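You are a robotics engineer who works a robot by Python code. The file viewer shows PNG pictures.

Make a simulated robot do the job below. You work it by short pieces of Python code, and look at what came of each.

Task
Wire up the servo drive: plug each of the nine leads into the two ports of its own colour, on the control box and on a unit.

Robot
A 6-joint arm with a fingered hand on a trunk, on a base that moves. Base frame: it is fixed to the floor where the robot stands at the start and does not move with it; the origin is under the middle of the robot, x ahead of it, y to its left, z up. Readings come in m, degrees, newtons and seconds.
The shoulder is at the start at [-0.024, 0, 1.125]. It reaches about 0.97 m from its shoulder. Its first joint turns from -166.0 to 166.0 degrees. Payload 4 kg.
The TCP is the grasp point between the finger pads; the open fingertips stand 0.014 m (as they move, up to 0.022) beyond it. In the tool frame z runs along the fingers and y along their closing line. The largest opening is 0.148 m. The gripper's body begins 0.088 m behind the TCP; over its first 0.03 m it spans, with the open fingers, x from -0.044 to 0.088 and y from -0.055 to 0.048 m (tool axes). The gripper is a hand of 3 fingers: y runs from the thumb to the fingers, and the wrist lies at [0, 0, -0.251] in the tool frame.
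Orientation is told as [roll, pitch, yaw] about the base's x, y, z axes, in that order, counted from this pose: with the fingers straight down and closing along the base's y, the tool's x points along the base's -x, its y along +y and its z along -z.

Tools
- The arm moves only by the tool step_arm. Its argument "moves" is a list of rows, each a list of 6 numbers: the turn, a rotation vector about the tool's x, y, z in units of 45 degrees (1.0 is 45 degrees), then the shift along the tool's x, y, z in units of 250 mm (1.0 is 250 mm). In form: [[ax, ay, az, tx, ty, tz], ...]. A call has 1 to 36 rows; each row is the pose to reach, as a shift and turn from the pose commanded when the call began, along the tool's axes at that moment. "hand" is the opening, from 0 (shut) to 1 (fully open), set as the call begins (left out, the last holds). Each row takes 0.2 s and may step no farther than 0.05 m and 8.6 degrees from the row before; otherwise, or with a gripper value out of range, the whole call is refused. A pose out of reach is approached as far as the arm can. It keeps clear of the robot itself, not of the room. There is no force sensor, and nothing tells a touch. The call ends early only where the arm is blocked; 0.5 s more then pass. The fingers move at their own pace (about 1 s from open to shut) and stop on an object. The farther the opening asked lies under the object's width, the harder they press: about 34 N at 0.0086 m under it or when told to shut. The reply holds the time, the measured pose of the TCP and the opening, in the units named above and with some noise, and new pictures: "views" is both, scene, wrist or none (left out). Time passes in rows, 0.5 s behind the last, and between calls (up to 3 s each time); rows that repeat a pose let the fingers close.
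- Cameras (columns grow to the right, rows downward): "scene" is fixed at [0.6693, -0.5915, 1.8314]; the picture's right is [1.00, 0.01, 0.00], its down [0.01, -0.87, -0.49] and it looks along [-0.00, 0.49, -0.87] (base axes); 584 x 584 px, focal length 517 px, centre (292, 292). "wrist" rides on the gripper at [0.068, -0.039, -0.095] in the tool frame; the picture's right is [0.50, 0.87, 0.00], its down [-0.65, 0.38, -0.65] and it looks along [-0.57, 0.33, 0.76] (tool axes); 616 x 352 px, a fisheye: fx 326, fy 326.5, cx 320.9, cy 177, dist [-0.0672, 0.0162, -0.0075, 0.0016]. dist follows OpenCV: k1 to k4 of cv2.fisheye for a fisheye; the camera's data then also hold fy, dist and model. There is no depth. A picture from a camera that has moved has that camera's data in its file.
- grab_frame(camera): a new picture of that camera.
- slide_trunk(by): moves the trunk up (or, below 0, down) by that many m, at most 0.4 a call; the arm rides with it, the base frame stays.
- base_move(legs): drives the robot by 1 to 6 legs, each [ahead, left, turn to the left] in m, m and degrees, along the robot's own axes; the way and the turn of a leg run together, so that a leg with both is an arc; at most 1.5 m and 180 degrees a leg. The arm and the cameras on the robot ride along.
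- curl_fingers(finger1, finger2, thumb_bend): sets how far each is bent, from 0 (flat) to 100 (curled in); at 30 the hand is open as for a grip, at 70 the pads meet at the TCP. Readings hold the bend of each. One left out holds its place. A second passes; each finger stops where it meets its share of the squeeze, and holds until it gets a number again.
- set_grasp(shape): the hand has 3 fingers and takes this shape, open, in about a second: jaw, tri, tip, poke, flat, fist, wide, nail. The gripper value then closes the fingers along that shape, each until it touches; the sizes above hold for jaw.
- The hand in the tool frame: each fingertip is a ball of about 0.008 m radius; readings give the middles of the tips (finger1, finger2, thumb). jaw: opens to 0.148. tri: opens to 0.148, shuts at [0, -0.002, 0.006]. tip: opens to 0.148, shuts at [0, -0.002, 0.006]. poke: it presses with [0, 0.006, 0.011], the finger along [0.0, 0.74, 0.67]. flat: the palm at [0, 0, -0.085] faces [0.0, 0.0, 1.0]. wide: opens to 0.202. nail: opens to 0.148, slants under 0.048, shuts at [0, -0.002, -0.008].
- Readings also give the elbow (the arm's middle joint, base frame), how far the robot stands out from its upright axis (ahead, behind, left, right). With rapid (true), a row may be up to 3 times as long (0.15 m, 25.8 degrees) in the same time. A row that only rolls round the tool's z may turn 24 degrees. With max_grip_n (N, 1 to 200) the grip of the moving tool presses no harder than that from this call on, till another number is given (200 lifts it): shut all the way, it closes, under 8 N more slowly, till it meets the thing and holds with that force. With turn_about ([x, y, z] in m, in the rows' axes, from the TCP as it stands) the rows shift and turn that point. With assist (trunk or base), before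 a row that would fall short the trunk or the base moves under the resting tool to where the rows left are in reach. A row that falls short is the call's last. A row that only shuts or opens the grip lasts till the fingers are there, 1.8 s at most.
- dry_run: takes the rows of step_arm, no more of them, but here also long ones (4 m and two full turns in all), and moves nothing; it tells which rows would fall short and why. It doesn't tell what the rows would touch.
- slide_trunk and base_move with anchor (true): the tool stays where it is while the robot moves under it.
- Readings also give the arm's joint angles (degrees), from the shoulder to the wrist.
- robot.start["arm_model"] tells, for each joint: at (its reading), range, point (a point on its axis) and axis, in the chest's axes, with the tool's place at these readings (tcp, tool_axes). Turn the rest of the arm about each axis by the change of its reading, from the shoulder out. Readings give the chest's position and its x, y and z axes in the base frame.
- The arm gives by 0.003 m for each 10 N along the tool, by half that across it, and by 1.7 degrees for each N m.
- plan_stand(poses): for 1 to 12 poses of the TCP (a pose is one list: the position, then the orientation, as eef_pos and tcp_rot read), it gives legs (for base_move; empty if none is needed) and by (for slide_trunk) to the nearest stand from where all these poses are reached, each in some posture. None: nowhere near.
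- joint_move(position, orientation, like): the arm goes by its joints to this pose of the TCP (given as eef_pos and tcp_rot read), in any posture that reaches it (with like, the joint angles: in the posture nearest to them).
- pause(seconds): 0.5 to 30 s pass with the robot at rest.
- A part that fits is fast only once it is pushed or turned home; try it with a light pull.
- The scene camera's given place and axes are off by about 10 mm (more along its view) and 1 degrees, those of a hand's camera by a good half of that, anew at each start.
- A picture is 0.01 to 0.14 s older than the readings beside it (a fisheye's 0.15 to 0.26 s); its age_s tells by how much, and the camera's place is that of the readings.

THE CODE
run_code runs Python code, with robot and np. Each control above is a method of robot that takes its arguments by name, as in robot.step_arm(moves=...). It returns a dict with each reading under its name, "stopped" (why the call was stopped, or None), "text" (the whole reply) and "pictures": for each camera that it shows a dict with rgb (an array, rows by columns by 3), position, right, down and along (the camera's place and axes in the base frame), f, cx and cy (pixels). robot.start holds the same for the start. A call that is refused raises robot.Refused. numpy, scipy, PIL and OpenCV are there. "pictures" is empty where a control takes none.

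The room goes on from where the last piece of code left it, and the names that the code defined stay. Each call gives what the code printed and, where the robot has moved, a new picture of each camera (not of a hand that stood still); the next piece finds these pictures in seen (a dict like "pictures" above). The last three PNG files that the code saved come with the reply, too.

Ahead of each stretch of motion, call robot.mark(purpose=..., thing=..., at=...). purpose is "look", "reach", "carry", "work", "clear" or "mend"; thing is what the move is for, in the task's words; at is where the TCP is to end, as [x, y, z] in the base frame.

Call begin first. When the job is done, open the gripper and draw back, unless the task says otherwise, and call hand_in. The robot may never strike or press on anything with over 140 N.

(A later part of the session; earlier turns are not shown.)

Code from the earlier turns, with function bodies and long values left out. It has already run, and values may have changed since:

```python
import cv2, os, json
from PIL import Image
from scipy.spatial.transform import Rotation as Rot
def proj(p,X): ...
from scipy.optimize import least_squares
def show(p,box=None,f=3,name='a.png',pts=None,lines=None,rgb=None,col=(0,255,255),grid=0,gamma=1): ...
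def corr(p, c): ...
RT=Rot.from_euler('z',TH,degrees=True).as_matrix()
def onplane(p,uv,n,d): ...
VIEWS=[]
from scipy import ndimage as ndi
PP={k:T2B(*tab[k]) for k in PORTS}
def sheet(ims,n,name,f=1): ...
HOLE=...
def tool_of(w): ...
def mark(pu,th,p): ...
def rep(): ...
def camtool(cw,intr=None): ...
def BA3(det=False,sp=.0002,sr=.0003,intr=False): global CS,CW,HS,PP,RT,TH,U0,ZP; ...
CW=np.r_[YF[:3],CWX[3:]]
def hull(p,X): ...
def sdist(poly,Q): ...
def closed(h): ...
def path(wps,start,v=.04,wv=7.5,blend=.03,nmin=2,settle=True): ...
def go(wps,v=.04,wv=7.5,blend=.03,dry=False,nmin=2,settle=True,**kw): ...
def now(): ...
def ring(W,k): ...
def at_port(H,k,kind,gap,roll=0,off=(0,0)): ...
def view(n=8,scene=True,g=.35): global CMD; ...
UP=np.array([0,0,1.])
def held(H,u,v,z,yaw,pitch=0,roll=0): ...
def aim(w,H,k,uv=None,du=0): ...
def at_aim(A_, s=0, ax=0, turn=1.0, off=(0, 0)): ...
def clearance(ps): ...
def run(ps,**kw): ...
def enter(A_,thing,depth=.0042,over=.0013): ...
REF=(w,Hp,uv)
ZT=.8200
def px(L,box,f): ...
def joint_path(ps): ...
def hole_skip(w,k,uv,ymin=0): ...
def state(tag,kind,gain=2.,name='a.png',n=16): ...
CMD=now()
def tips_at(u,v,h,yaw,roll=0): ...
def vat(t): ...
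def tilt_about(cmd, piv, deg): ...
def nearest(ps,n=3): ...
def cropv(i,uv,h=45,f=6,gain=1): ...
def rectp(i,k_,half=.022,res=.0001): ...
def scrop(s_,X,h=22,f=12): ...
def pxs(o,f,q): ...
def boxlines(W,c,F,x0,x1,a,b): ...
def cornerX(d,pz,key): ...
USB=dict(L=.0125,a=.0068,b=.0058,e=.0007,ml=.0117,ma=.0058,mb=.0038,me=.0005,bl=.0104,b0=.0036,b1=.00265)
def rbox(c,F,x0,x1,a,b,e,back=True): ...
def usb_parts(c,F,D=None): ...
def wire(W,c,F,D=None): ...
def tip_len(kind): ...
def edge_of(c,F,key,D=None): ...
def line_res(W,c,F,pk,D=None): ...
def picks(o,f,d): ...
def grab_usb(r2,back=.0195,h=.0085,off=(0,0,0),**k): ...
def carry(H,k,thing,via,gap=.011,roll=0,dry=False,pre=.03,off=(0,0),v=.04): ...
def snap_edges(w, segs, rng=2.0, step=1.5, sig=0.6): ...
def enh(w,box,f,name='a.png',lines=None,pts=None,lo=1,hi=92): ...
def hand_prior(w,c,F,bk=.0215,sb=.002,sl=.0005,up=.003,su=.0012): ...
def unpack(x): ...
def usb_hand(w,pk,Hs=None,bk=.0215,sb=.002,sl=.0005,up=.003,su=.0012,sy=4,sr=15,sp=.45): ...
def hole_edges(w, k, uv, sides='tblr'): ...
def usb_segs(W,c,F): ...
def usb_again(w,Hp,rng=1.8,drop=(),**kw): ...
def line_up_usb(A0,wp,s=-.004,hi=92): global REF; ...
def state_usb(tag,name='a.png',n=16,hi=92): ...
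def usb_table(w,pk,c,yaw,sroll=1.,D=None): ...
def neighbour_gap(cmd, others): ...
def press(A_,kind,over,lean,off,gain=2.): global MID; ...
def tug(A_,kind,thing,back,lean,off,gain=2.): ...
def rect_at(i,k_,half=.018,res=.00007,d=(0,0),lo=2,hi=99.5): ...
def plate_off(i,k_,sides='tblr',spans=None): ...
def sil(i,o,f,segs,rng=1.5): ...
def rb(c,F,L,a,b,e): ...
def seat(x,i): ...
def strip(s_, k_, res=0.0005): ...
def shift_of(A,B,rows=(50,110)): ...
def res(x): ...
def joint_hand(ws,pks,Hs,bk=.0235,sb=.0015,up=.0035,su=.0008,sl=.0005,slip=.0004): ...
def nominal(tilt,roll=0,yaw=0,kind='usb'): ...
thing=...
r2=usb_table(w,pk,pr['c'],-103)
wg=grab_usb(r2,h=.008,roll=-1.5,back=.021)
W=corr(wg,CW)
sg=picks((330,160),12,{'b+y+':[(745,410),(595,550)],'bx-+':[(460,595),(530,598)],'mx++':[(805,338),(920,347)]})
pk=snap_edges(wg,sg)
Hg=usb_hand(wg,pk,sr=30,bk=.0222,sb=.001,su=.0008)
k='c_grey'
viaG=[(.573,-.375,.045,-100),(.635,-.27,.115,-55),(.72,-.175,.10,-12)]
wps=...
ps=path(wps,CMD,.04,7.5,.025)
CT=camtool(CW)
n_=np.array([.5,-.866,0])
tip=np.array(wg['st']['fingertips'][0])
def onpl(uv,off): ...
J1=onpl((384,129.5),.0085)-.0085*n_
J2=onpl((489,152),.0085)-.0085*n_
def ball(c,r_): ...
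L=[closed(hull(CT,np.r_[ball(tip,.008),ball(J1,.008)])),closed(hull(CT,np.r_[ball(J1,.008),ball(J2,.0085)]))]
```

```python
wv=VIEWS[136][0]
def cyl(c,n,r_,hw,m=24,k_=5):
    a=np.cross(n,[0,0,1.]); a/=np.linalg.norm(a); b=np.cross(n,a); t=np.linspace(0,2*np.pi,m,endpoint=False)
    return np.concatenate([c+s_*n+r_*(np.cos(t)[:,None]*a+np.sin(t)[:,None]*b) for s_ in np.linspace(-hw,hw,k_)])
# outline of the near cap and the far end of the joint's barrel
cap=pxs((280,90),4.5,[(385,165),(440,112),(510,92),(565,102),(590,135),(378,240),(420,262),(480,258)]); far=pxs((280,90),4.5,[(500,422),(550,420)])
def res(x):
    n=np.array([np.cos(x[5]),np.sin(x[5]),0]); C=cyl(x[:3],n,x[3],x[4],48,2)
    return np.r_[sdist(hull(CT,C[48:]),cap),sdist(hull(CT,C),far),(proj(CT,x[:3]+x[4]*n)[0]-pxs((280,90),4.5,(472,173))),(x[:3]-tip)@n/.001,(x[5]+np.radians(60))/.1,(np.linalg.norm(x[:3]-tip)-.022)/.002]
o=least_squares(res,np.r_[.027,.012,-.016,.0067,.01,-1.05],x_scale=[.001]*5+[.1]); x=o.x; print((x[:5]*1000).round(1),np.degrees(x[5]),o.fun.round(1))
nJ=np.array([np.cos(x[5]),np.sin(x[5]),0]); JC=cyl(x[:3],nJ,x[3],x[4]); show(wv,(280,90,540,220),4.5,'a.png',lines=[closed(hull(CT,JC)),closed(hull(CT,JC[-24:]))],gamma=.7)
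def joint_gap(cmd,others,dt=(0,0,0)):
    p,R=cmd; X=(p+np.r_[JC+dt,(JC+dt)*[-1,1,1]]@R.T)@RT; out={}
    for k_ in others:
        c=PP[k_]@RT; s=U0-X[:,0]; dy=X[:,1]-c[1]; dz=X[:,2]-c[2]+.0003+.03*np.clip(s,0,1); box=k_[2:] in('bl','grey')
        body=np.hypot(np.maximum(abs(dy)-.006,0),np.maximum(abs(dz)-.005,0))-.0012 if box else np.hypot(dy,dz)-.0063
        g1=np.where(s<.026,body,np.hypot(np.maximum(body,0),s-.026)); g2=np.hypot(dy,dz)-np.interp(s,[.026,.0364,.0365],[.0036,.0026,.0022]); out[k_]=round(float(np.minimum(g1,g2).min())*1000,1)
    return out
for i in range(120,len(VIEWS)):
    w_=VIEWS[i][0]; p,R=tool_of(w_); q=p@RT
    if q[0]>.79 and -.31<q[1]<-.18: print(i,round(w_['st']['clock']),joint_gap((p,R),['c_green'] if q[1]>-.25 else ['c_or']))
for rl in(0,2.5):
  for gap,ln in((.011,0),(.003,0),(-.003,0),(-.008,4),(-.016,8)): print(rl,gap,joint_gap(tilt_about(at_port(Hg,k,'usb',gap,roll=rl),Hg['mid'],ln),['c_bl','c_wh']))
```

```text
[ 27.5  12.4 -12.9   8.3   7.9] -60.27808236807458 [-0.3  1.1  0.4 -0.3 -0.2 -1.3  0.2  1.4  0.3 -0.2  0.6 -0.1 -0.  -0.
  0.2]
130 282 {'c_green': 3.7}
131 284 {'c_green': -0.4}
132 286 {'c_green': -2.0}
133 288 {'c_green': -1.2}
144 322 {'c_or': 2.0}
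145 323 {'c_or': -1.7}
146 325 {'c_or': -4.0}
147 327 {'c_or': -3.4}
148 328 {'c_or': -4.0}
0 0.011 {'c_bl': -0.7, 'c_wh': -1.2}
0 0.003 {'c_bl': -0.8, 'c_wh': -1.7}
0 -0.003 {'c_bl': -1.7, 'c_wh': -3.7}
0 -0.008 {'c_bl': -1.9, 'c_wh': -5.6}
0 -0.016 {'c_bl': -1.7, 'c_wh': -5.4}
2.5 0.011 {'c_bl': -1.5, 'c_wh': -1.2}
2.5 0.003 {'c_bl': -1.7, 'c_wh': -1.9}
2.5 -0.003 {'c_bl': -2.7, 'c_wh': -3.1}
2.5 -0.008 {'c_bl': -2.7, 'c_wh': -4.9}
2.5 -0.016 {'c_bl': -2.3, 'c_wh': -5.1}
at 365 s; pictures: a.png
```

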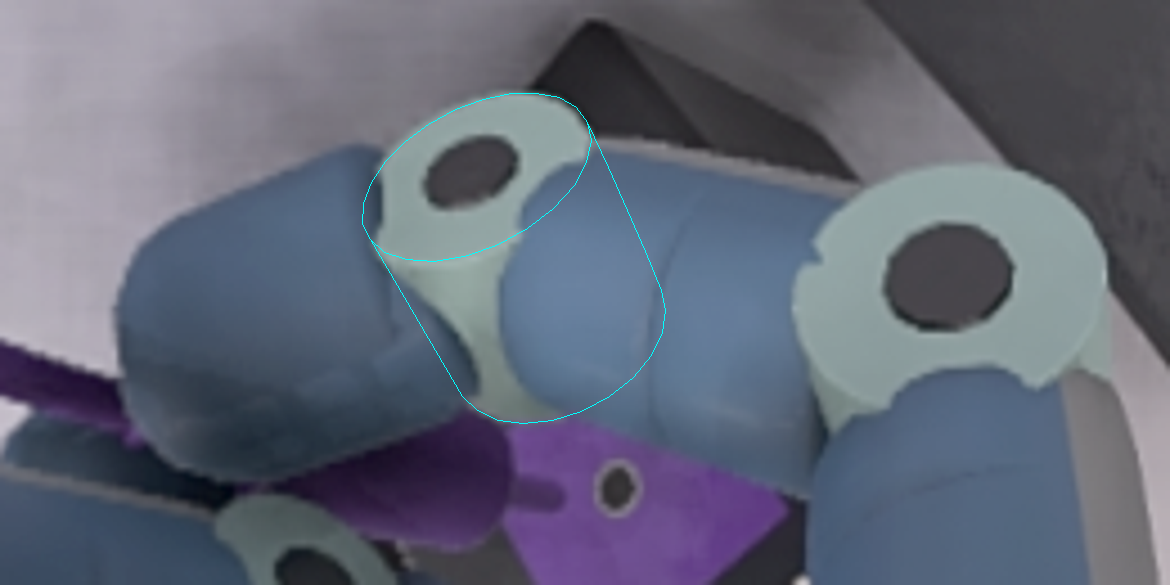

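```python
wv=VIEWS[143][0]; print(np.round(np.array(wv['st']['fingertips'])*1000,1))
def dark_cap(w,uv,R_=22):
    im=w['f32']; g=im[...,1]; y,x=np.mgrid[:g.shape[0],:g.shape[1]]; near=np.hypot(x+.5-uv[0],y+.5-uv[1])<R_
    v0=g[int(uv[1]),int(uv[0])]; v1=np.percentile(g[near],80); lab,_=ndi.label((g<(v0+v1)/2)&near); m=lab==lab[int(uv[1]),int(uv[0])]
    big=cv2.resize(g.astype(np.float32),None,fx=4,fy=4,interpolation=cv2.INTER_CUBIC); mb=cv2.resize(ndi.binary_dilation(m).astype(np.uint8),None,fx=4,fy=4,interpolation=cv2.INTER_NEAREST)>0
    cs,_=cv2.findContours(((big<(v0+v1)/2)&mb).astype(np.uint8),cv2.RETR_EXTERNAL,cv2.CHAIN_APPROX_NONE); return (max(cs,key=len)[::3,0]+.5)/4
caps={n_:dark_cap(wv,uv) for n_,uv in dict(f1=(384,129),f2=(490,152),t1=(350,221),t2=(241,196)).items()}
def fit_disc(P,n0,free_n=True):
    d0=onplane(CT,P.mean(0)[None],np.array([0,0,1.]),-.02)[0]-CT['position']; d0/=np.linalg.norm(d0)
    def f(x):
        n=Rot.from_rotvec([0,x[3],x[4]]).apply(n0); c=CT['position']+(d0+np.array([x[0],x[1],0]))/np.linalg.norm(d0+np.array([x[0],x[1],0]))*.1
        X=onplane(CT,P,n,c@n); return np.r_[(np.linalg.norm(X-c,axis=1)-x[2])/.0001,x[3]/.3,x[4]/.3]
    o=least_squares(f,[0,0,.004,0,0],x_scale=.01); x=o.x; d=d0+np.array([x[0],x[1],0]); return d/np.linalg.norm(d),x[2]/.1,Rot.from_rotvec([0,x[3],x[4]]).apply(n0)
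R_={n_:fit_disc(P,np.array([1.,0,0]) if n_[0]=='t' else np.array([.5,-.866,0])) for n_,P in caps.items()}
for n_,v in R_.items(): print(n_,v[0].round(3),'angular radius %.4f'%v[1],v[2].round(2))
tp=np.array(wv['st']['fingertips'])
for hw in(.007,.008,.009,.01):
    out=[]
    for a,b in(('t1','f1'),('t2','f2')):
        dt=(hw-CT['position'][0])/R_[a][0][0]; r_=dt*R_[a][1]; Jt=CT['position']+dt*R_[a][0]-[hw,0,0]; Jf=CT['position']+r_/R_[b][1]*R_[b][0]-hw*np.array([.5,-.866,0]); out.append((Jt,Jf,r_))
    print(hw,'thumb',[(o_[0]*1000).round(1).tolist() for o_ in out],'finger',[(o_[1]*1000).round(1).tolist() for o_ in out],'links t %.1f %.1f f %.1f %.1f'%tuple(1000*np.linalg.norm(q) for q in(out[0][0]-tp[2],out[0][0]-out[1][0],out[0][1]-tp[0],out[0][1]-out[1][1])))
show(wv,(200,90,540,260),3.4,'a.png',pts=np.concatenate([P[::4] for P in caps.values()]),gamma=.7)
```

```text
[[  9.3   0.7 -13.6]
 [ -8.2   1.4 -14.7]
 [  0.4  28.3 -39.2]]
f1 [-0.354  0.43   0.83 ] angular radius 0.0353 [ 0.51 -0.85 -0.1 ]
f2 [-0.182  0.691  0.7  ] angular radius 0.0471 [ 0.49 -0.87 -0.09]
t1 [-0.601  0.463  0.652] angular radius 0.0348 [ 1.   -0.02 -0.05]
t2 [-0.709  0.14   0.691] angular radius 0.0627 [ 0.99  0.12 -0.07]
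0.007 thumb [[-0.0, 8.6, -30.0], [-0.0, -24.8, -36.4]] finger [[28.0, 10.9, -13.7], [42.0, 45.3, -16.6]] links t 21.8 34.1 f 21.3 37.3
0.008 thumb [[0.0, 7.8, -31.0], [0.0, -25.0, -37.4]] finger [[28.1, 11.1, -15.1], [41.8, 44.9, -17.9]] links t 22.0 33.5 f 21.5 36.6
0.009 thumb [[-0.0, 7.1, -32.1], [0.0, -25.2, -38.3]] finger [[28.2, 11.2, -16.4], [41.7, 44.5, -19.2]] links t 22.4 32.9 f 21.8 36.0
0.01 thumb [[0.0, 6.3, -33.2], [-0.0, -25.4, -39.3]] finger [[28.2, 11.4, -17.8], [41.5, 44.0, -20.6]] links t 22.8 32.3 f 22.1 35.3
at 365 s; pictures: a.png
```

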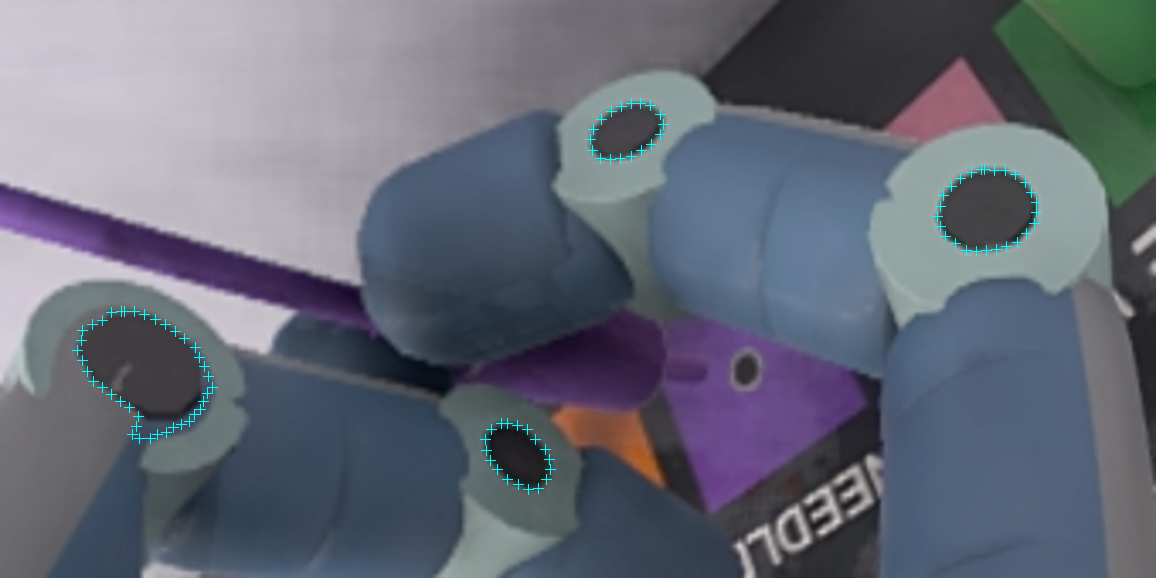

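```python
J1c=np.array([.0281,.0112,-.0158])
def ball_gap(cmd,others,J=J1c,r_=.008):
    p,R=cmd; X=(p+np.array([J,J*[-1,1,1]])@R.T)@RT; out={}
    for k_ in others:
        c=PP[k_]@RT; s=U0-X[:,0]; dy=X[:,1]-c[1]; dz=X[:,2]-c[2]+.0003+.02*np.clip(s,0,1); box=k_[2:] in('bl','grey'); e=.001
        body=(np.hypot(np.maximum(abs(dy)-.006,0),np.maximum(abs(dz)-.005,0))-.0002 if box else np.hypot(dy,dz)-.0053)
        g1=np.hypot(np.maximum(body,0),np.maximum(s-.025,0))-e; g2=np.hypot(dy,dz)-np.interp(s,[.026,.0364,.0365],[.0036,.0026,.0022]); out[k_]=round(float((np.minimum(g1,g2)-r_).min())*1000,1)
    return out
def lean_roll(cmd,piv,lean,roll):
    p,R=cmd; P=p+R@piv; Rr=(Rot.from_rotvec(np.radians(roll)*RT[:,0])*Rot.from_rotvec(-np.radians(lean)*RT[:,1])).as_matrix(); return P+Rr@(p-P),Rr@R
piv=Hg['ct']-Hg['Ft'][:,0]*.022
for i in(132,146): print(i,ball_gap(tool_of(VIEWS[i][0]),['c_green','c_or']))
ps=[]
for gap,ln,rl in((.018,0,0),(.003,0,0),(.003,0,2),(-.0045,0,2),(-.0045,16,4),(-.0115,0,4),(-.0115,16,4),(-.013,16,4),(-.013,22,4)):
    g=lean_roll(at_port(Hg,k,'usb',gap),piv,ln,rl); print(gap,ln,rl,ball_gap(g,['c_bl','c_wh']),'open',ball_gap(g,['c_bl','c_wh'],np.array([.0355,.0205,-.0135])))
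wps=[held(Hg,q[0],q[1],ZT+q[2],q[3]) for q in viaG]+[at_port(Hg,k,'usb',.04,off=(0,.008)),at_port(Hg,k,'usb',0),lean_roll(at_port(Hg,k,'usb',-.012),piv,18,4),lean_roll(at_port(Hg,k,'usb',-.022),piv,18,4)]; ps=path(wps,CMD,.02,4,.01); J=joint_path(ps); print(J[-12:,:6].round(0))
```

```text
132 {'c_green': 2.7, 'c_or': 100.6}
146 {'c_green': 27.4, 'c_or': 0.7}
0.018 0 0 {'c_bl': 3.8, 'c_wh': -0.6} open {'c_bl': 4.3, 'c_wh': -1.6}
0.003 0 0 {'c_bl': 3.5, 'c_wh': -0.8} open {'c_bl': 1.2, 'c_wh': -3.1}
0.003 0 2 {'c_bl': 2.5, 'c_wh': 0.1} open {'c_bl': 0.2, 'c_wh': -2.4}
-0.0045 0 2 {'c_bl': -0.4, 'c_wh': -0.8} open {'c_bl': -1.4, 'c_wh': -4.9}
-0.0045 16 4 {'c_bl': 2.7, 'c_wh': 2.3} open {'c_bl': 2.3, 'c_wh': 1.2}
-0.0115 0 4 {'c_bl': -4.8, 'c_wh': -3.3} open {'c_bl': -2.8, 'c_wh': -3.8}
-0.0115 16 4 {'c_bl': -1.9, 'c_wh': -1.0} open {'c_bl': 2.0, 'c_wh': 1.1}
-0.013 16 4 {'c_bl': -2.4, 'c_wh': -1.3} open {'c_bl': 2.0, 'c_wh': 1.1}
-0.013 22 4 {'c_bl': -1.4, 'c_wh': -0.5} open {'c_bl': 3.4, 'c_wh': 2.7}
min |j5| 14 max step [ 2.  3.  4. 25.  4. 26.] range [ -21.    2.  102. -122.   14.   44.] [ -3.  22. 121. -33.  54. 134.] err 0.0
[[ -18.   14.  111.  -43.   25.   55.]
 [ -17.   17.  109.  -41.   23.   50.]
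 [ -16.   19.  105.  -39.   23.   47.]
 [ -15.   22.  102.  -36.   24.   44.]
 [ -15.   22.  103.  -44.   20.   52.]
 [ -15.   21.  106.  -59.   16.   67.]
 [ -15.   21.  108.  -81.   14.   90.]
 [ -15.   21.  111. -105.   14.  115.]
 [ -15.   21.  112. -121.   16.  131.]
 [ -15.   22.  111. -122.   16.  132.]
 [ -15.   22.  110. -121.   16.  131.]
 [ -15.   22.  110. -121.   16.  131.]]
at 365 s; pictures: none, as the robot has not moved
```

```python
wps=[held(Hg,q[0],q[1],ZT+q[2],q[3]) for q in viaG]+[at_port(Hg,k,'usb',.038,off=(0,.007),roll=2),at_port(Hg,k,'usb',.019,off=(0,-.0005),roll=2)]; ps=path(wps,CMD,.04,7.5,.02); clearance(ps)
mark('carry',thing,at_port(Hg,k,'usb',-.011)[0]); run(ps); rep()
vi,w,sc=view(28,True); W=corr(w,CW); print(ball_gap(now(),['c_bl','c_wh']))
a=w['f32'][183:222,378:440]; l,h=np.percentile(a,2),np.percentile(a,99.5); rgb=(np.clip((w['f32']-l)/(h-l),0,1)**.8*255).astype(np.uint8)
show(w,(365,175,450,225),13,'a.png',rgb=rgb,grid=10); p,R=tool_of(w); show(w,(365,175,450,225),13,'b.png',rgb=rgb,grid=10,lines=wire(W,p+R@Hg['ct'],R@Hg['Ft'])+[ring(W,k)])
```

```text
clear: box 0.040 table 0.012 wall 0.470 rows 19
tcp(T) [ 0.7829 -0.1602  0.8511] err mm [-0.2  0.8 -0.7] deg [-0.17  0.15  0.08] q [-15.0, 20.0, 0.0, 105.2, -34.5, 21.1, 43.1] bend [77.0, 77.0, 100.0] tips [[0.0081, 0.0013, -0.0145], [-0.0075, -0.0005, -0.0167], [0.0, 0.0282, -0.0395]]
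{'c_bl': 2.4, 'c_wh': -1.2}
at 369 s; pictures: scene, wrist, a.png, b.png
```

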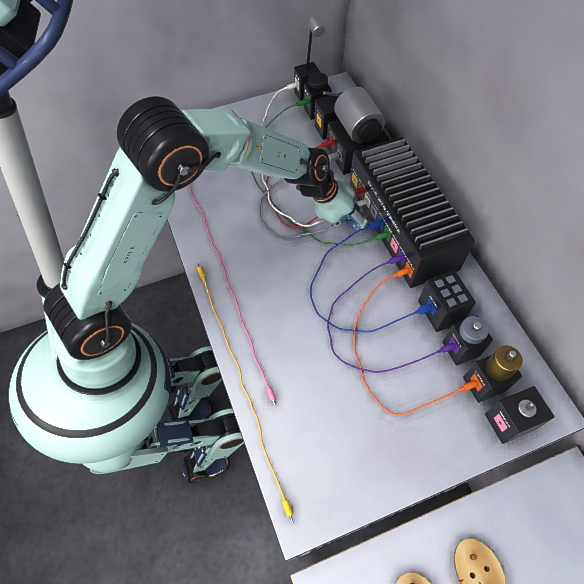

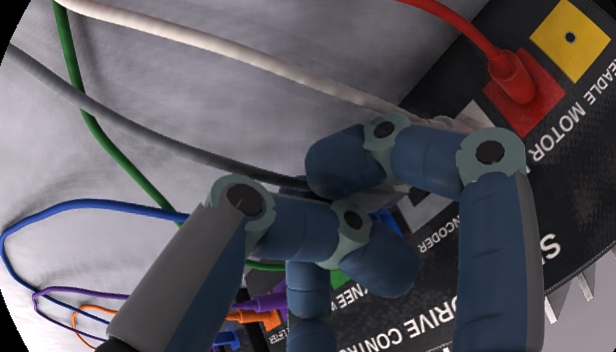

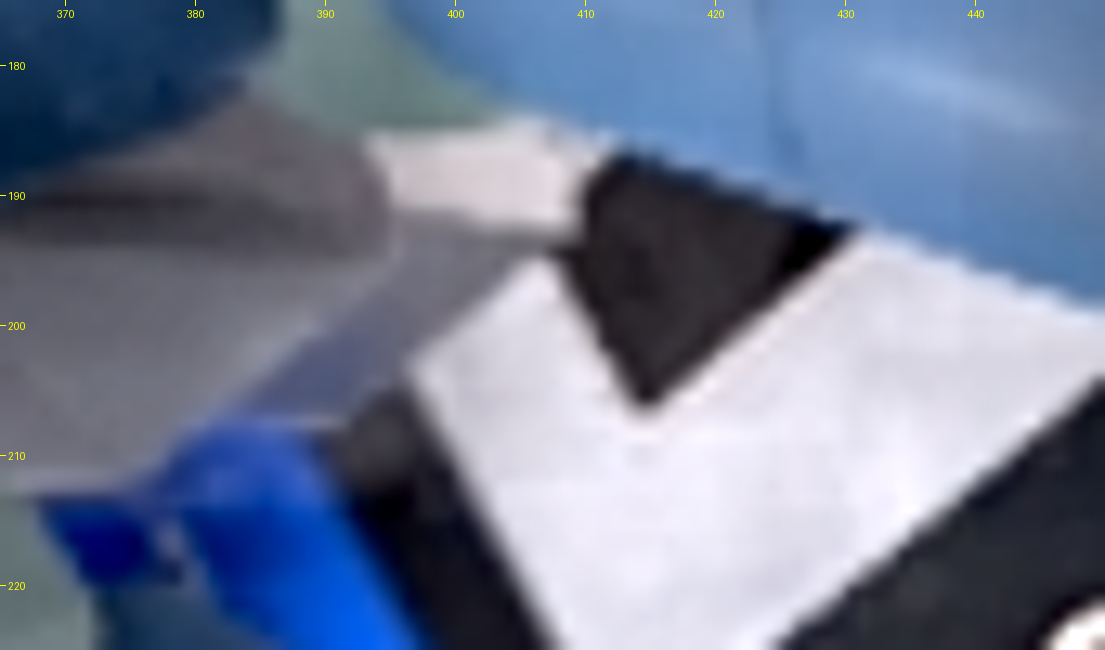

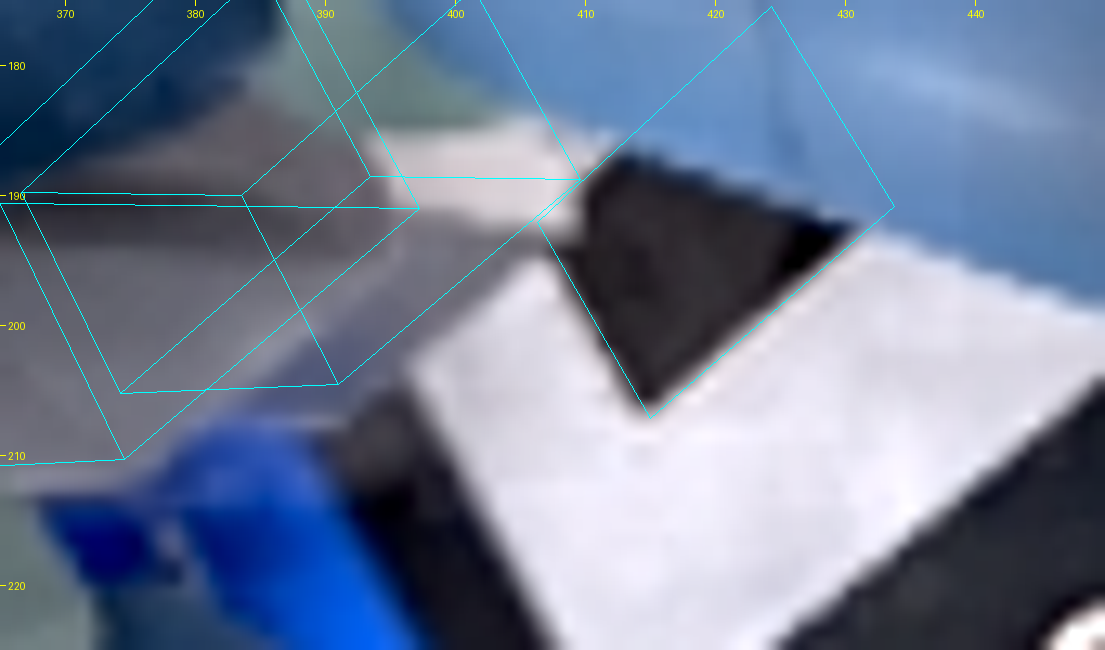

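```python
sg=picks((365,175),13,{'b+y+':[(375,280),(200,425)],'bx-+':[(10,493),(100,495)],'m+y+':[(520,270),(425,350)],'mx++':[(415,213),(555,232)],'b++z':[(372,150),(388,195)]})
pk=snap_edges(w,sg,rng=1.3); pk.update(picks((365,175),13,{'mx-+':[(260,426),(330,429)],'bx++':[(20,212),(180,222),(340,235)]}))
H=usb_hand(w,pk,Hg,sr=30,bk=.0222,sb=.001,su=.0008); H=joint_hand([wg,w],[Hg['pk'],pk],[Hg,H],bk=.0225,sb=.001,up=.003)
def hole_tr(w,k,uv,bt=-.00035,br=-.00045):
    W=corr(w,CW); X0=onplane(W,np.array([uv]),RT[:,0],U0)[0]; a,b=HOLE[k]; P=lambda y,z:proj(W,X0+y*RT[:,1]+z*UP)[0]
    im=np.log(cv2.GaussianBlur(w['f32'].astype(np.float32).mean(2),(0,0),.5)+10); out={}
    for s_ in 'tr':
        ds=np.arange(-.0018,.0018,.00005); pr_=[]
        for d in ds:
            q=np.array([P(t*a,b+d) for t in np.linspace(-.75,.1,7)] if s_=='t' else [P(-a-d,t*b) for t in np.linspace(-.2,.6,7)])-.5; pr_.append(ndi.map_coordinates(im,[q[:,1],q[:,0]],order=3).mean())
        pr_=np.array(pr_); out[s_]=ds[3+(pr_[6:]-pr_[:-6]).argmax()]
    print({k_:round(v*1000,2) for k_,v in out.items()}); return P(-(out['r']-br),out['t']-bt)
uv2=hole_tr(w,k,proj(W,PP[k])[0],-.0005,-.00055); A0=aim(w,H,k,uv2)
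show(w,(365,175,450,225),13,'a.png',rgb=rgb,grid=10,lines=wire(W,H['c'],H['F'])+[ring(W,k)-proj(W,PP[k])+uv2],pts=H['E'][:,1:])
```

```text
box tip [-2.  41.2  8.1] px [395.8 193.7] c rel. tips [23.3  0.1 -2.7] yaw -3.1 tilt 26.9 roll -2.7 rms 0.26 n 28 world [ 0.7995 -0.1608  0.8631] [-2.9  0.6 -0.1]
priors [-0.4 -0.3 -1.1 -0.8 -0.1] sd mm [0.4 0.5 0.6] deg [0.5 0.6 0.6]
joint tip [-0.6 40.2  9.1] px [395.8 189.4] c rel. tips [23.  -0.2 -2.8] yaw -1.1 tilt 28.4 roll -4.7 rms 0.32 n 19 world [ 0.5683 -0.3858  0.8304] [-105.4    0.8    3.3]
joint tip [-1.9 41.1  8. ] px [395.9 193.7] c rel. tips [23.1  0.  -2.7] yaw -2.9 tilt 26.8 roll -2.7 rms 0.30 n 28 world [ 0.7994 -0.1608  0.8631] [-2.7  0.7 -0.1]
priors [-0.2 -0.3 -0.5  0.4  0.2  0.5]
{'t': np.float64(-0.3), 'r': np.float64(0.2)}
hole px [418.9 192.8] score 1.00 map off [ 0.  -0.8  0.2] tip-hole [-17.9   -0.89  -0.12] ray [ 0.84 -0.43 -0.32]
at 369 s; pictures: a.png
```

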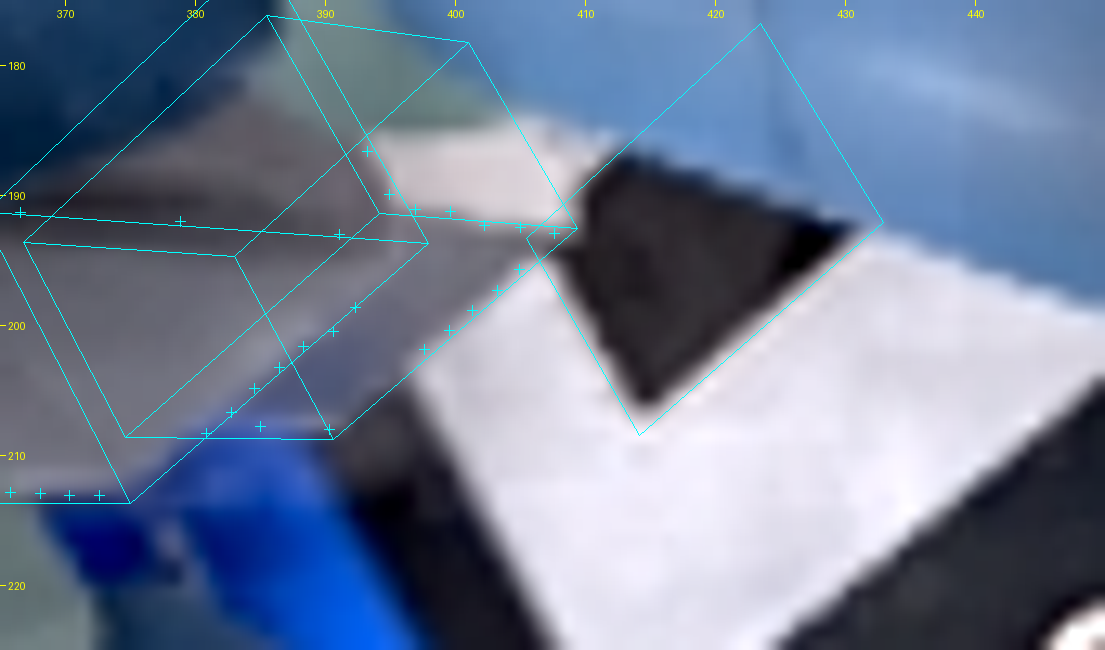

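```python
RL=Rot.from_rotvec(np.radians(-1.2)*RT[:,0]).as_matrix()
A0['F']=RL@A0['F']; print(ball_gap(at_aim(A0,-.005),['c_bl','c_wh']),ball_gap(at_aim(A0,0,.004),['c_bl','c_wh']))
A1,H2,w1=line_up_usb(A0,w,s=-.005,hi=99); A1['F']=RL@A1['F']
```

```text
{'c_bl': 4.1, 'c_wh': 1.1} {'c_bl': -0.7, 'c_wh': 0.4}
tcp(T) [ 0.7962 -0.1589  0.854 ] err mm [-0.3  0.3  0.2] deg [-0.18 -0.36 -0.05] q [-13.5, 21.1, 0.0, 102.4, -25.2, 20.8, 31.2] bend [77.0, 77.0, 100.0] tips [[0.0081, 0.0013, -0.0145], [-0.0075, -0.0005, -0.0167], [0.0, 0.0282, -0.0395]]
track 0.96 [0.78 0.21] [397.16 193.12]
box tip [-0.7 41.1  6.9] px [398.  193.7] c rel. tips [22.5 -0.6 -3.4] yaw -0.9 tilt 24.7 roll -4.4 rms 0.36 n 27 world [ 0.8122 -0.1582  0.8655] [2.  2.3 2.7]
priors [ 0.6  1.2  1.2 -0.2 -0.3] sd mm [0.3 0.3 0.4] deg [0.5 0.9 0.6]
hole px [397.2 193.1] score 1.00 map off [0.  0.  0.4] tip-hole [-4.58  1.71  1.83] ray [ 0.82 -0.43 -0.37]
tip px before [[395.9 193.7]]
at 370 s; pictures: scene, wrist, a.png, b.png
```

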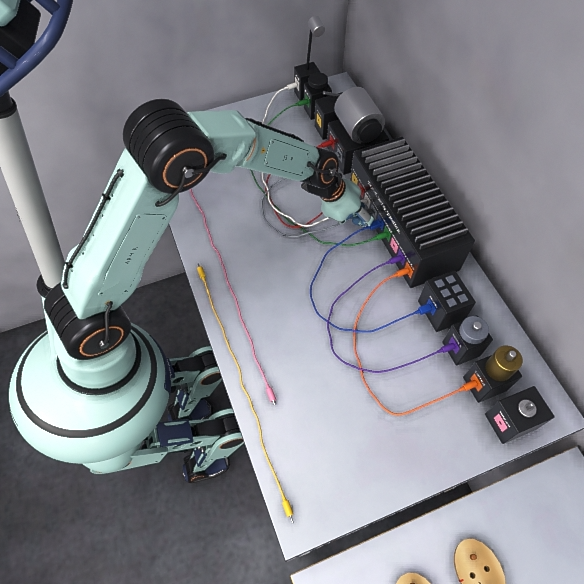

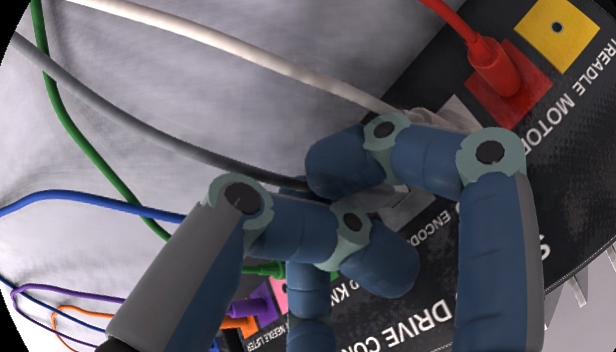

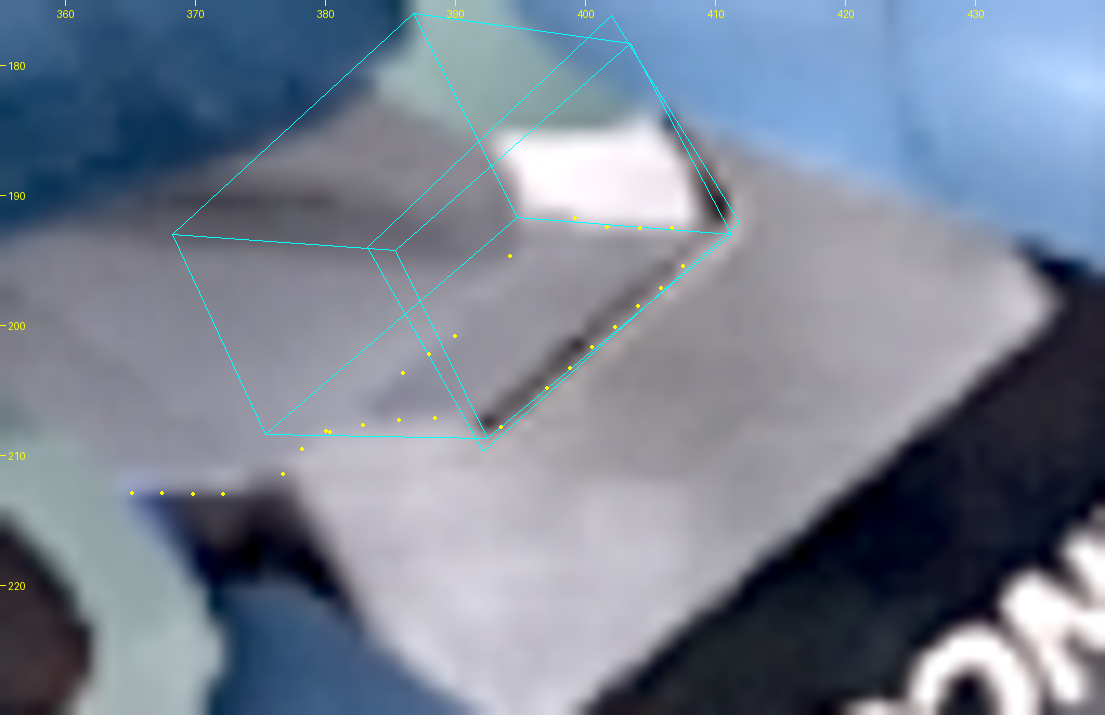

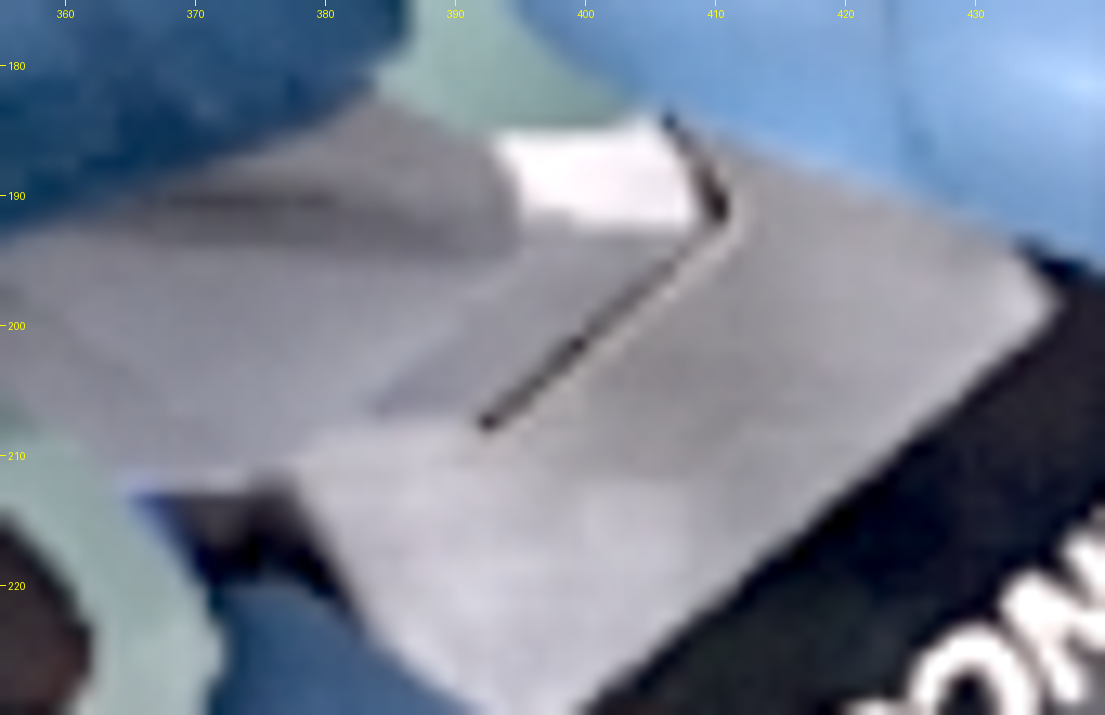

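```python
A1=aim(w1,A0['H'],k,REF[2]-np.array([.8,-.2])); A1['F']=RL@A1['F']
enter(A1,thing,depth=.0068,over=.0013); w,sc,uv=state_usb('entered',hi=99); print(ball_gap(now(),['c_bl','c_wh']))
```

```text
hole px [396.4 193.3] score 1.00 map off [ 0.  -0.4  0.2] tip-hole [-4.58  2.13  2.03] ray [ 0.82 -0.44 -0.37]
tcp(T) [ 0.8039 -0.1614  0.853 ] err mm [-4.2  0.2  1.1] deg [-0.38 -0.29 -0.32] q [-13.0, 22.3, 0.0, 100.3, -23.1, 21.8, 29.0] bend [77.0, 78.0, 100.0] tips [[0.0096, -0.0015, -0.0163], [-0.0071, -0.0024, -0.0175], [0.0, 0.0282, -0.0395]]
track 0.96 [-0.13 -0.63] [391.55 190.32]
entered flush centre rel. tips [34.2 -0.3 -4. ]
{'c_bl': 0.6, 'c_wh': 0.9}
at 372 s; pictures: scene, wrist, a.png
```

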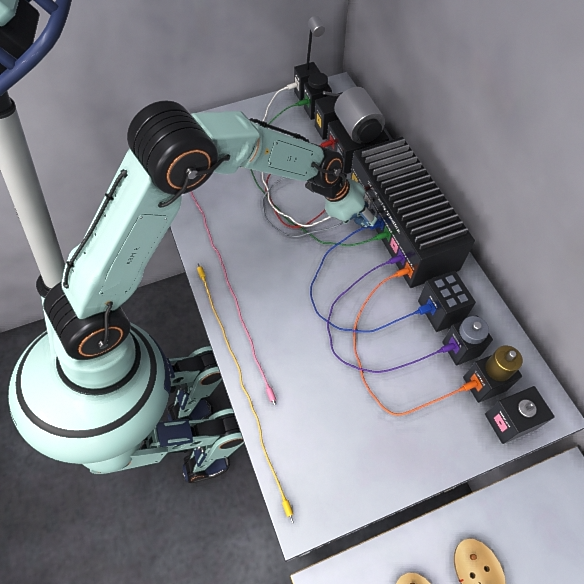

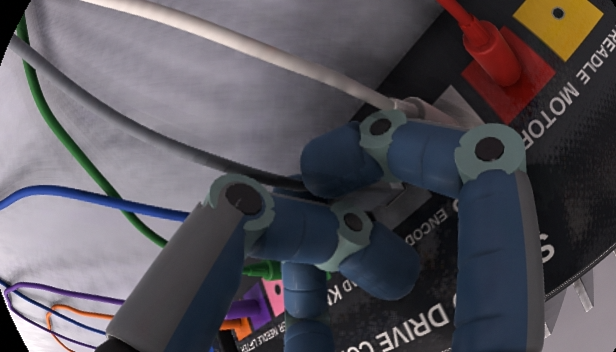

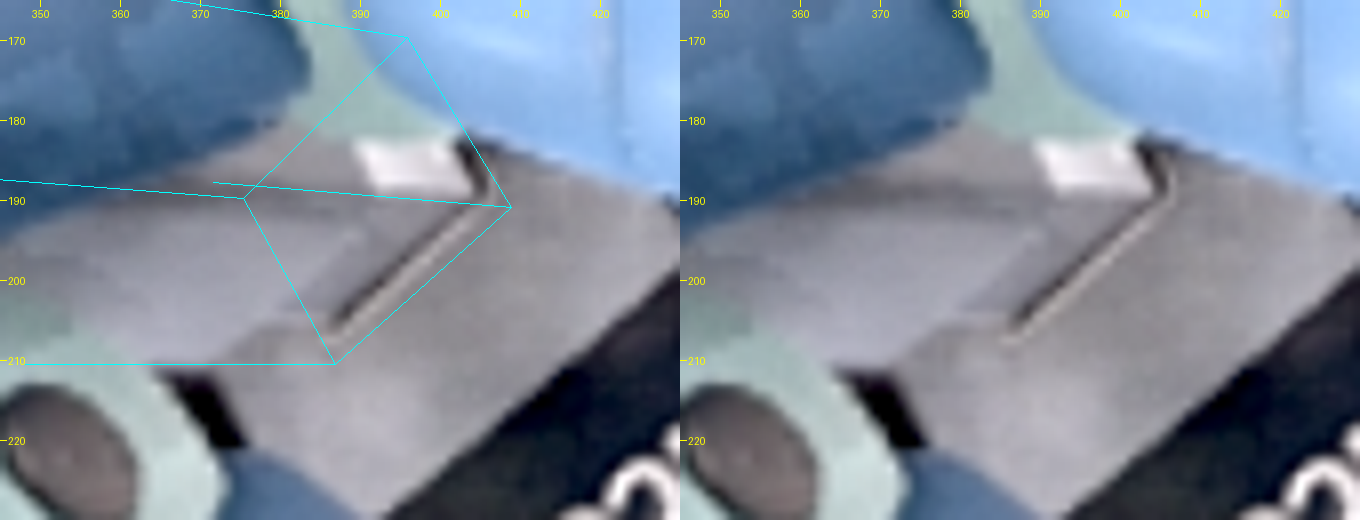

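```python
Hh=A1['H']; piv=Hh['ct']-Hh['Ft'][:,0]*.023
go([lean_roll(at_aim(A1,0,.0072,off=(.0006,-.0003)),piv,7,-.6)],v=.003,wv=2,nmin=4); w,sc,uv=state_usb('leaned',hi=99); print(ball_gap(now(),['c_bl','c_wh']))
```

```text
tcp(T) [ 0.8067 -0.161   0.8532] err mm [-2.9 -0.1  0.6] deg [ 0.13 -0.04 -0.46] q [-13.7, 21.0, 0.0, 105.7, -47.4, 13.8, 53.3] bend [78.0, 78.0, 100.0] tips [[0.0081, -0.0014, -0.017], [-0.0094, -0.0031, -0.0183], [0.0, 0.0282, -0.0395]]
track 0.96 [-0.04 -0.75] [383.98 182.25]
leaned flush centre rel. tips [33.6  1.4 -3.7]
{'c_bl': 0.7, 'c_wh': 0.7}
at 374 s; pictures: scene, wrist, a.png
```

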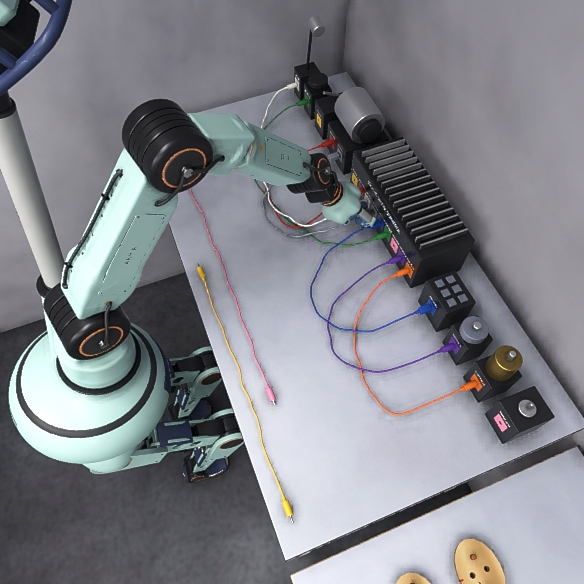

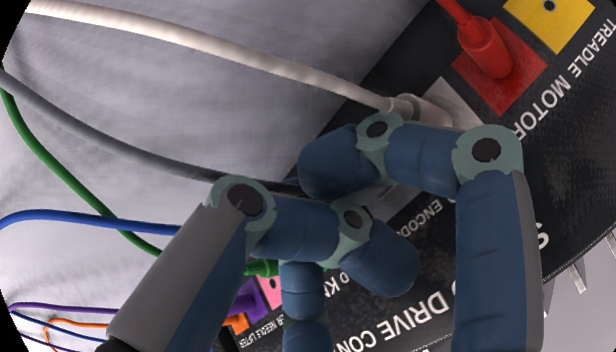

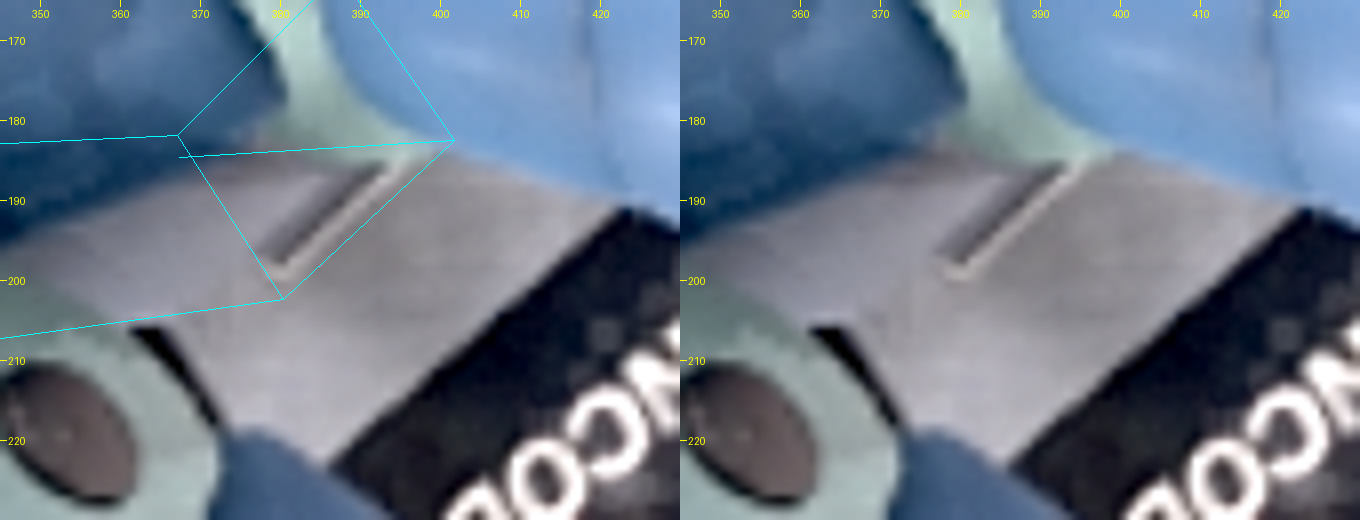

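```python
def depth_view(i,uv,half=.016,res=.00006):
    w_=VIEWS[i][0]; W=corr(w_,CW); X0=onplane(W,np.array([uv]),RT[:,0],U0)[0]; g=np.arange(-half,half,res); a,b=np.meshgrid(g,g)
    q=proj(W,X0-a.reshape(-1,1)*RT[:,1]-b.reshape(-1,1)*UP).reshape(*a.shape,2).astype(np.float32)-.5; im=cv2.remap(w_['f32'].astype(np.float32),q[...,0],q[...,1],cv2.INTER_CUBIC)
    n=len(g)//2; l,h=np.percentile(im[n-130:n+100,n-60:n+130],[1,99]); im=np.ascontiguousarray((np.clip((im-l)/(h-l),0,1)**.9*255).astype(np.uint8))
    for gap in(0,2,4,6,8,10,12):
        E=X0+np.array([[-gap/1000-.0003,y,USB['b']-.0002] for y in(.003,-.0035)])@RT.T; Q=(onplane(W,proj(W,E),RT[:,0],U0)-X0)@RT; P=[(int(n-q_[1]/res),int(n-q_[2]/res)) for q_ in Q]
        cv2.line(im,P[1],(P[1][0]+30,P[1][1]),(0,255,255),1); cv2.putText(im,str(gap),(P[1][0]+33,P[1][1]+4),0,.4,(255,255,0))
    return im
N=len(VIEWS); sheet([depth_view(N-2,np.array([391.55,190.32])),depth_view(N-1,uv)],2,'a.png',1.2)
```

```text
at 374 s; pictures: a.png
```

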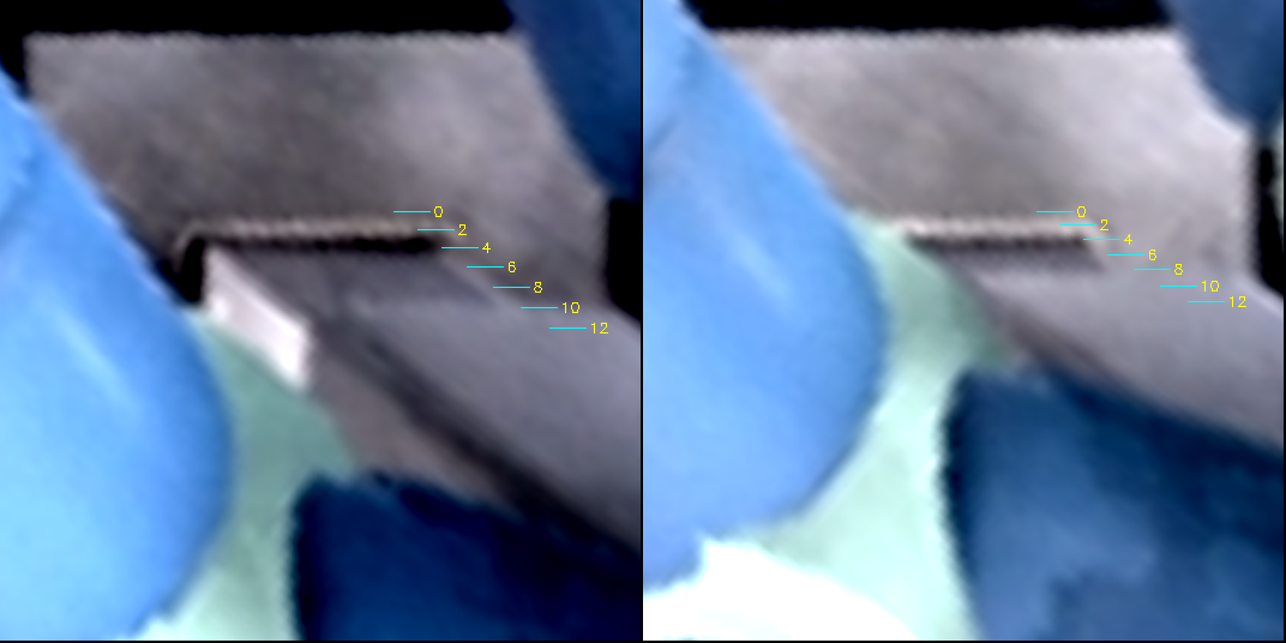

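```python
off=(.0006,-.0003)
g=lean_roll(at_aim(A1,0,.0135,off=off),piv,13,-.3); ps=path([g],CMD,.002,1.5,.003,5); J=joint_path(ps)
run(ps); w,sc,uv=state_usb('half',hi=99); print(ball_gap(now(),['c_bl','c_wh'])); Image.fromarray(depth_view(len(VIEWS)-1,uv)).save('b.png')
```

```text
min |j5| 11 max step [ 0.  0.  1. 10.  1. 10.] range [-14.  21. 105. -87.  11.  53.] [-14.  21. 108. -48.  14.  93.] err 0.0
tcp(T) [ 0.8129 -0.1613  0.8558] err mm [-4.  -0.4  2.4] deg [-0.26  0.01 -0.53] q [-14.1, 20.9, 0.0, 108.9, -87.4, 11.6, 93.4] bend [79.0, 79.0, 100.0] tips [[0.0078, -0.0029, -0.017], [-0.0088, -0.0046, -0.0188], [0.0, 0.0282, -0.0395]]
track 0.96 [-0.33 -0.36] [370.33 173.09]
half flush centre rel. tips [30.   1.2 -3.9]
{'c_bl': 0.4, 'c_wh': 0.9}
at 376 s; pictures: scene, wrist, a.png, b.png
```

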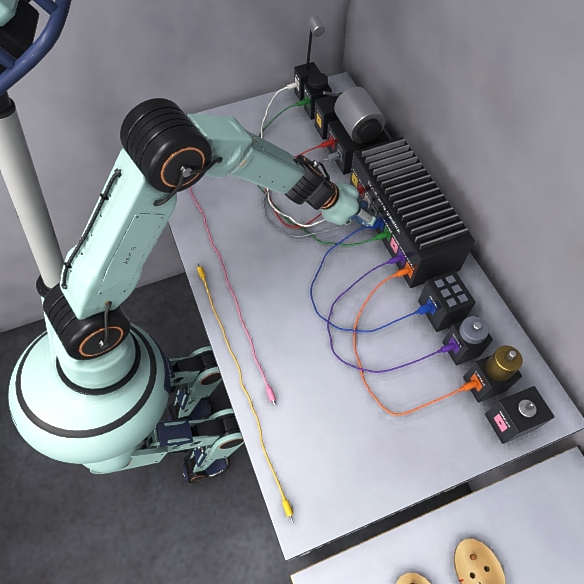

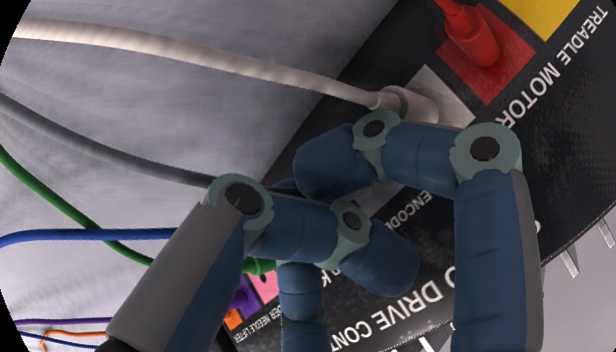

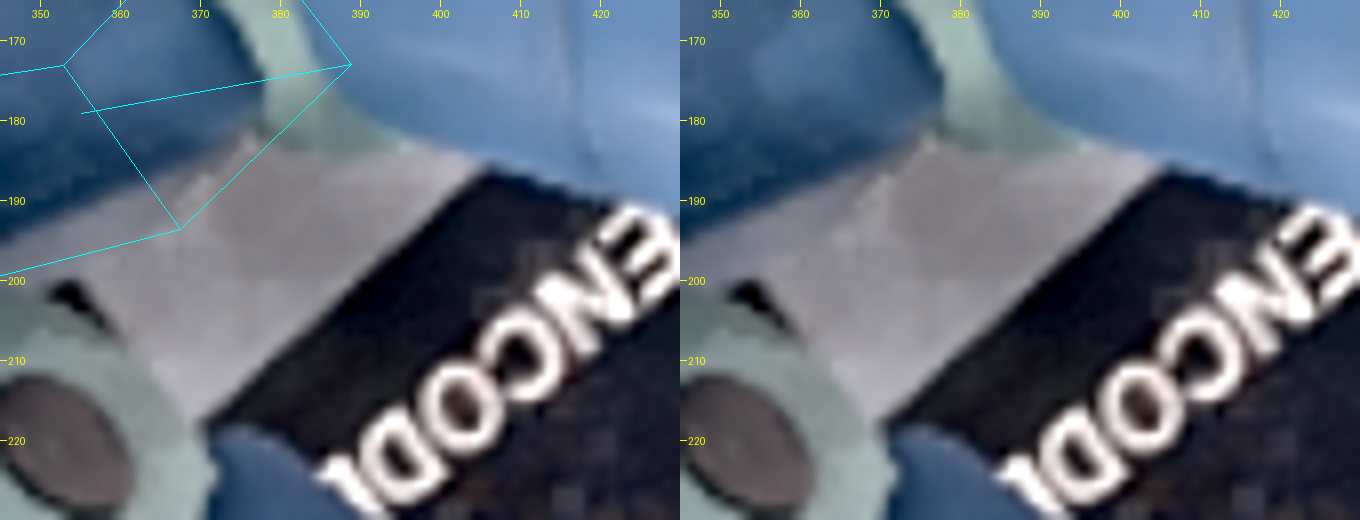

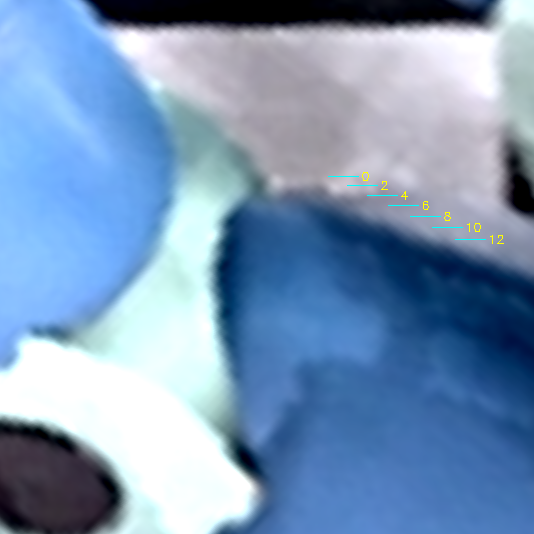

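```python
off=(.0006,-.001)
g=lean_roll(at_aim(A1,0,.0225,off=off),piv,15,-.3); go([g],v=.0025,wv=1.5,nmin=5)
w,sc,uv=state_usb('pressed',hi=99,n=24); print(ball_gap(now(),['c_bl','c_wh'])); Image.fromarray(depth_view(len(VIEWS)-1,uv)).save('b.png'); show(w,(280,60,500,240),5,'c.png',gamma=.7)
```

```text
tcp(T) [ 0.8193 -0.1616  0.8577] err mm [-7.  -0.8  4.6] deg [-0.17 -0.12 -0.36] q [-14.0, 21.4, 0.0, 109.1, -101.2, 11.8, 106.9] bend [80.0, 80.0, 100.0] tips [[0.0085, -0.006, -0.0197], [-0.0093, -0.0072, -0.0214], [0.0002, 0.0277, -0.0388]]
track 0.96 [-0.64  0.07] [359.4  170.28]
pressed flush centre rel. tips [28.   1.3 -4.9]
{'c_bl': 1.4, 'c_wh': 0.9}
at 378 s; pictures: scene, wrist, a.png, b.png, c.png
```

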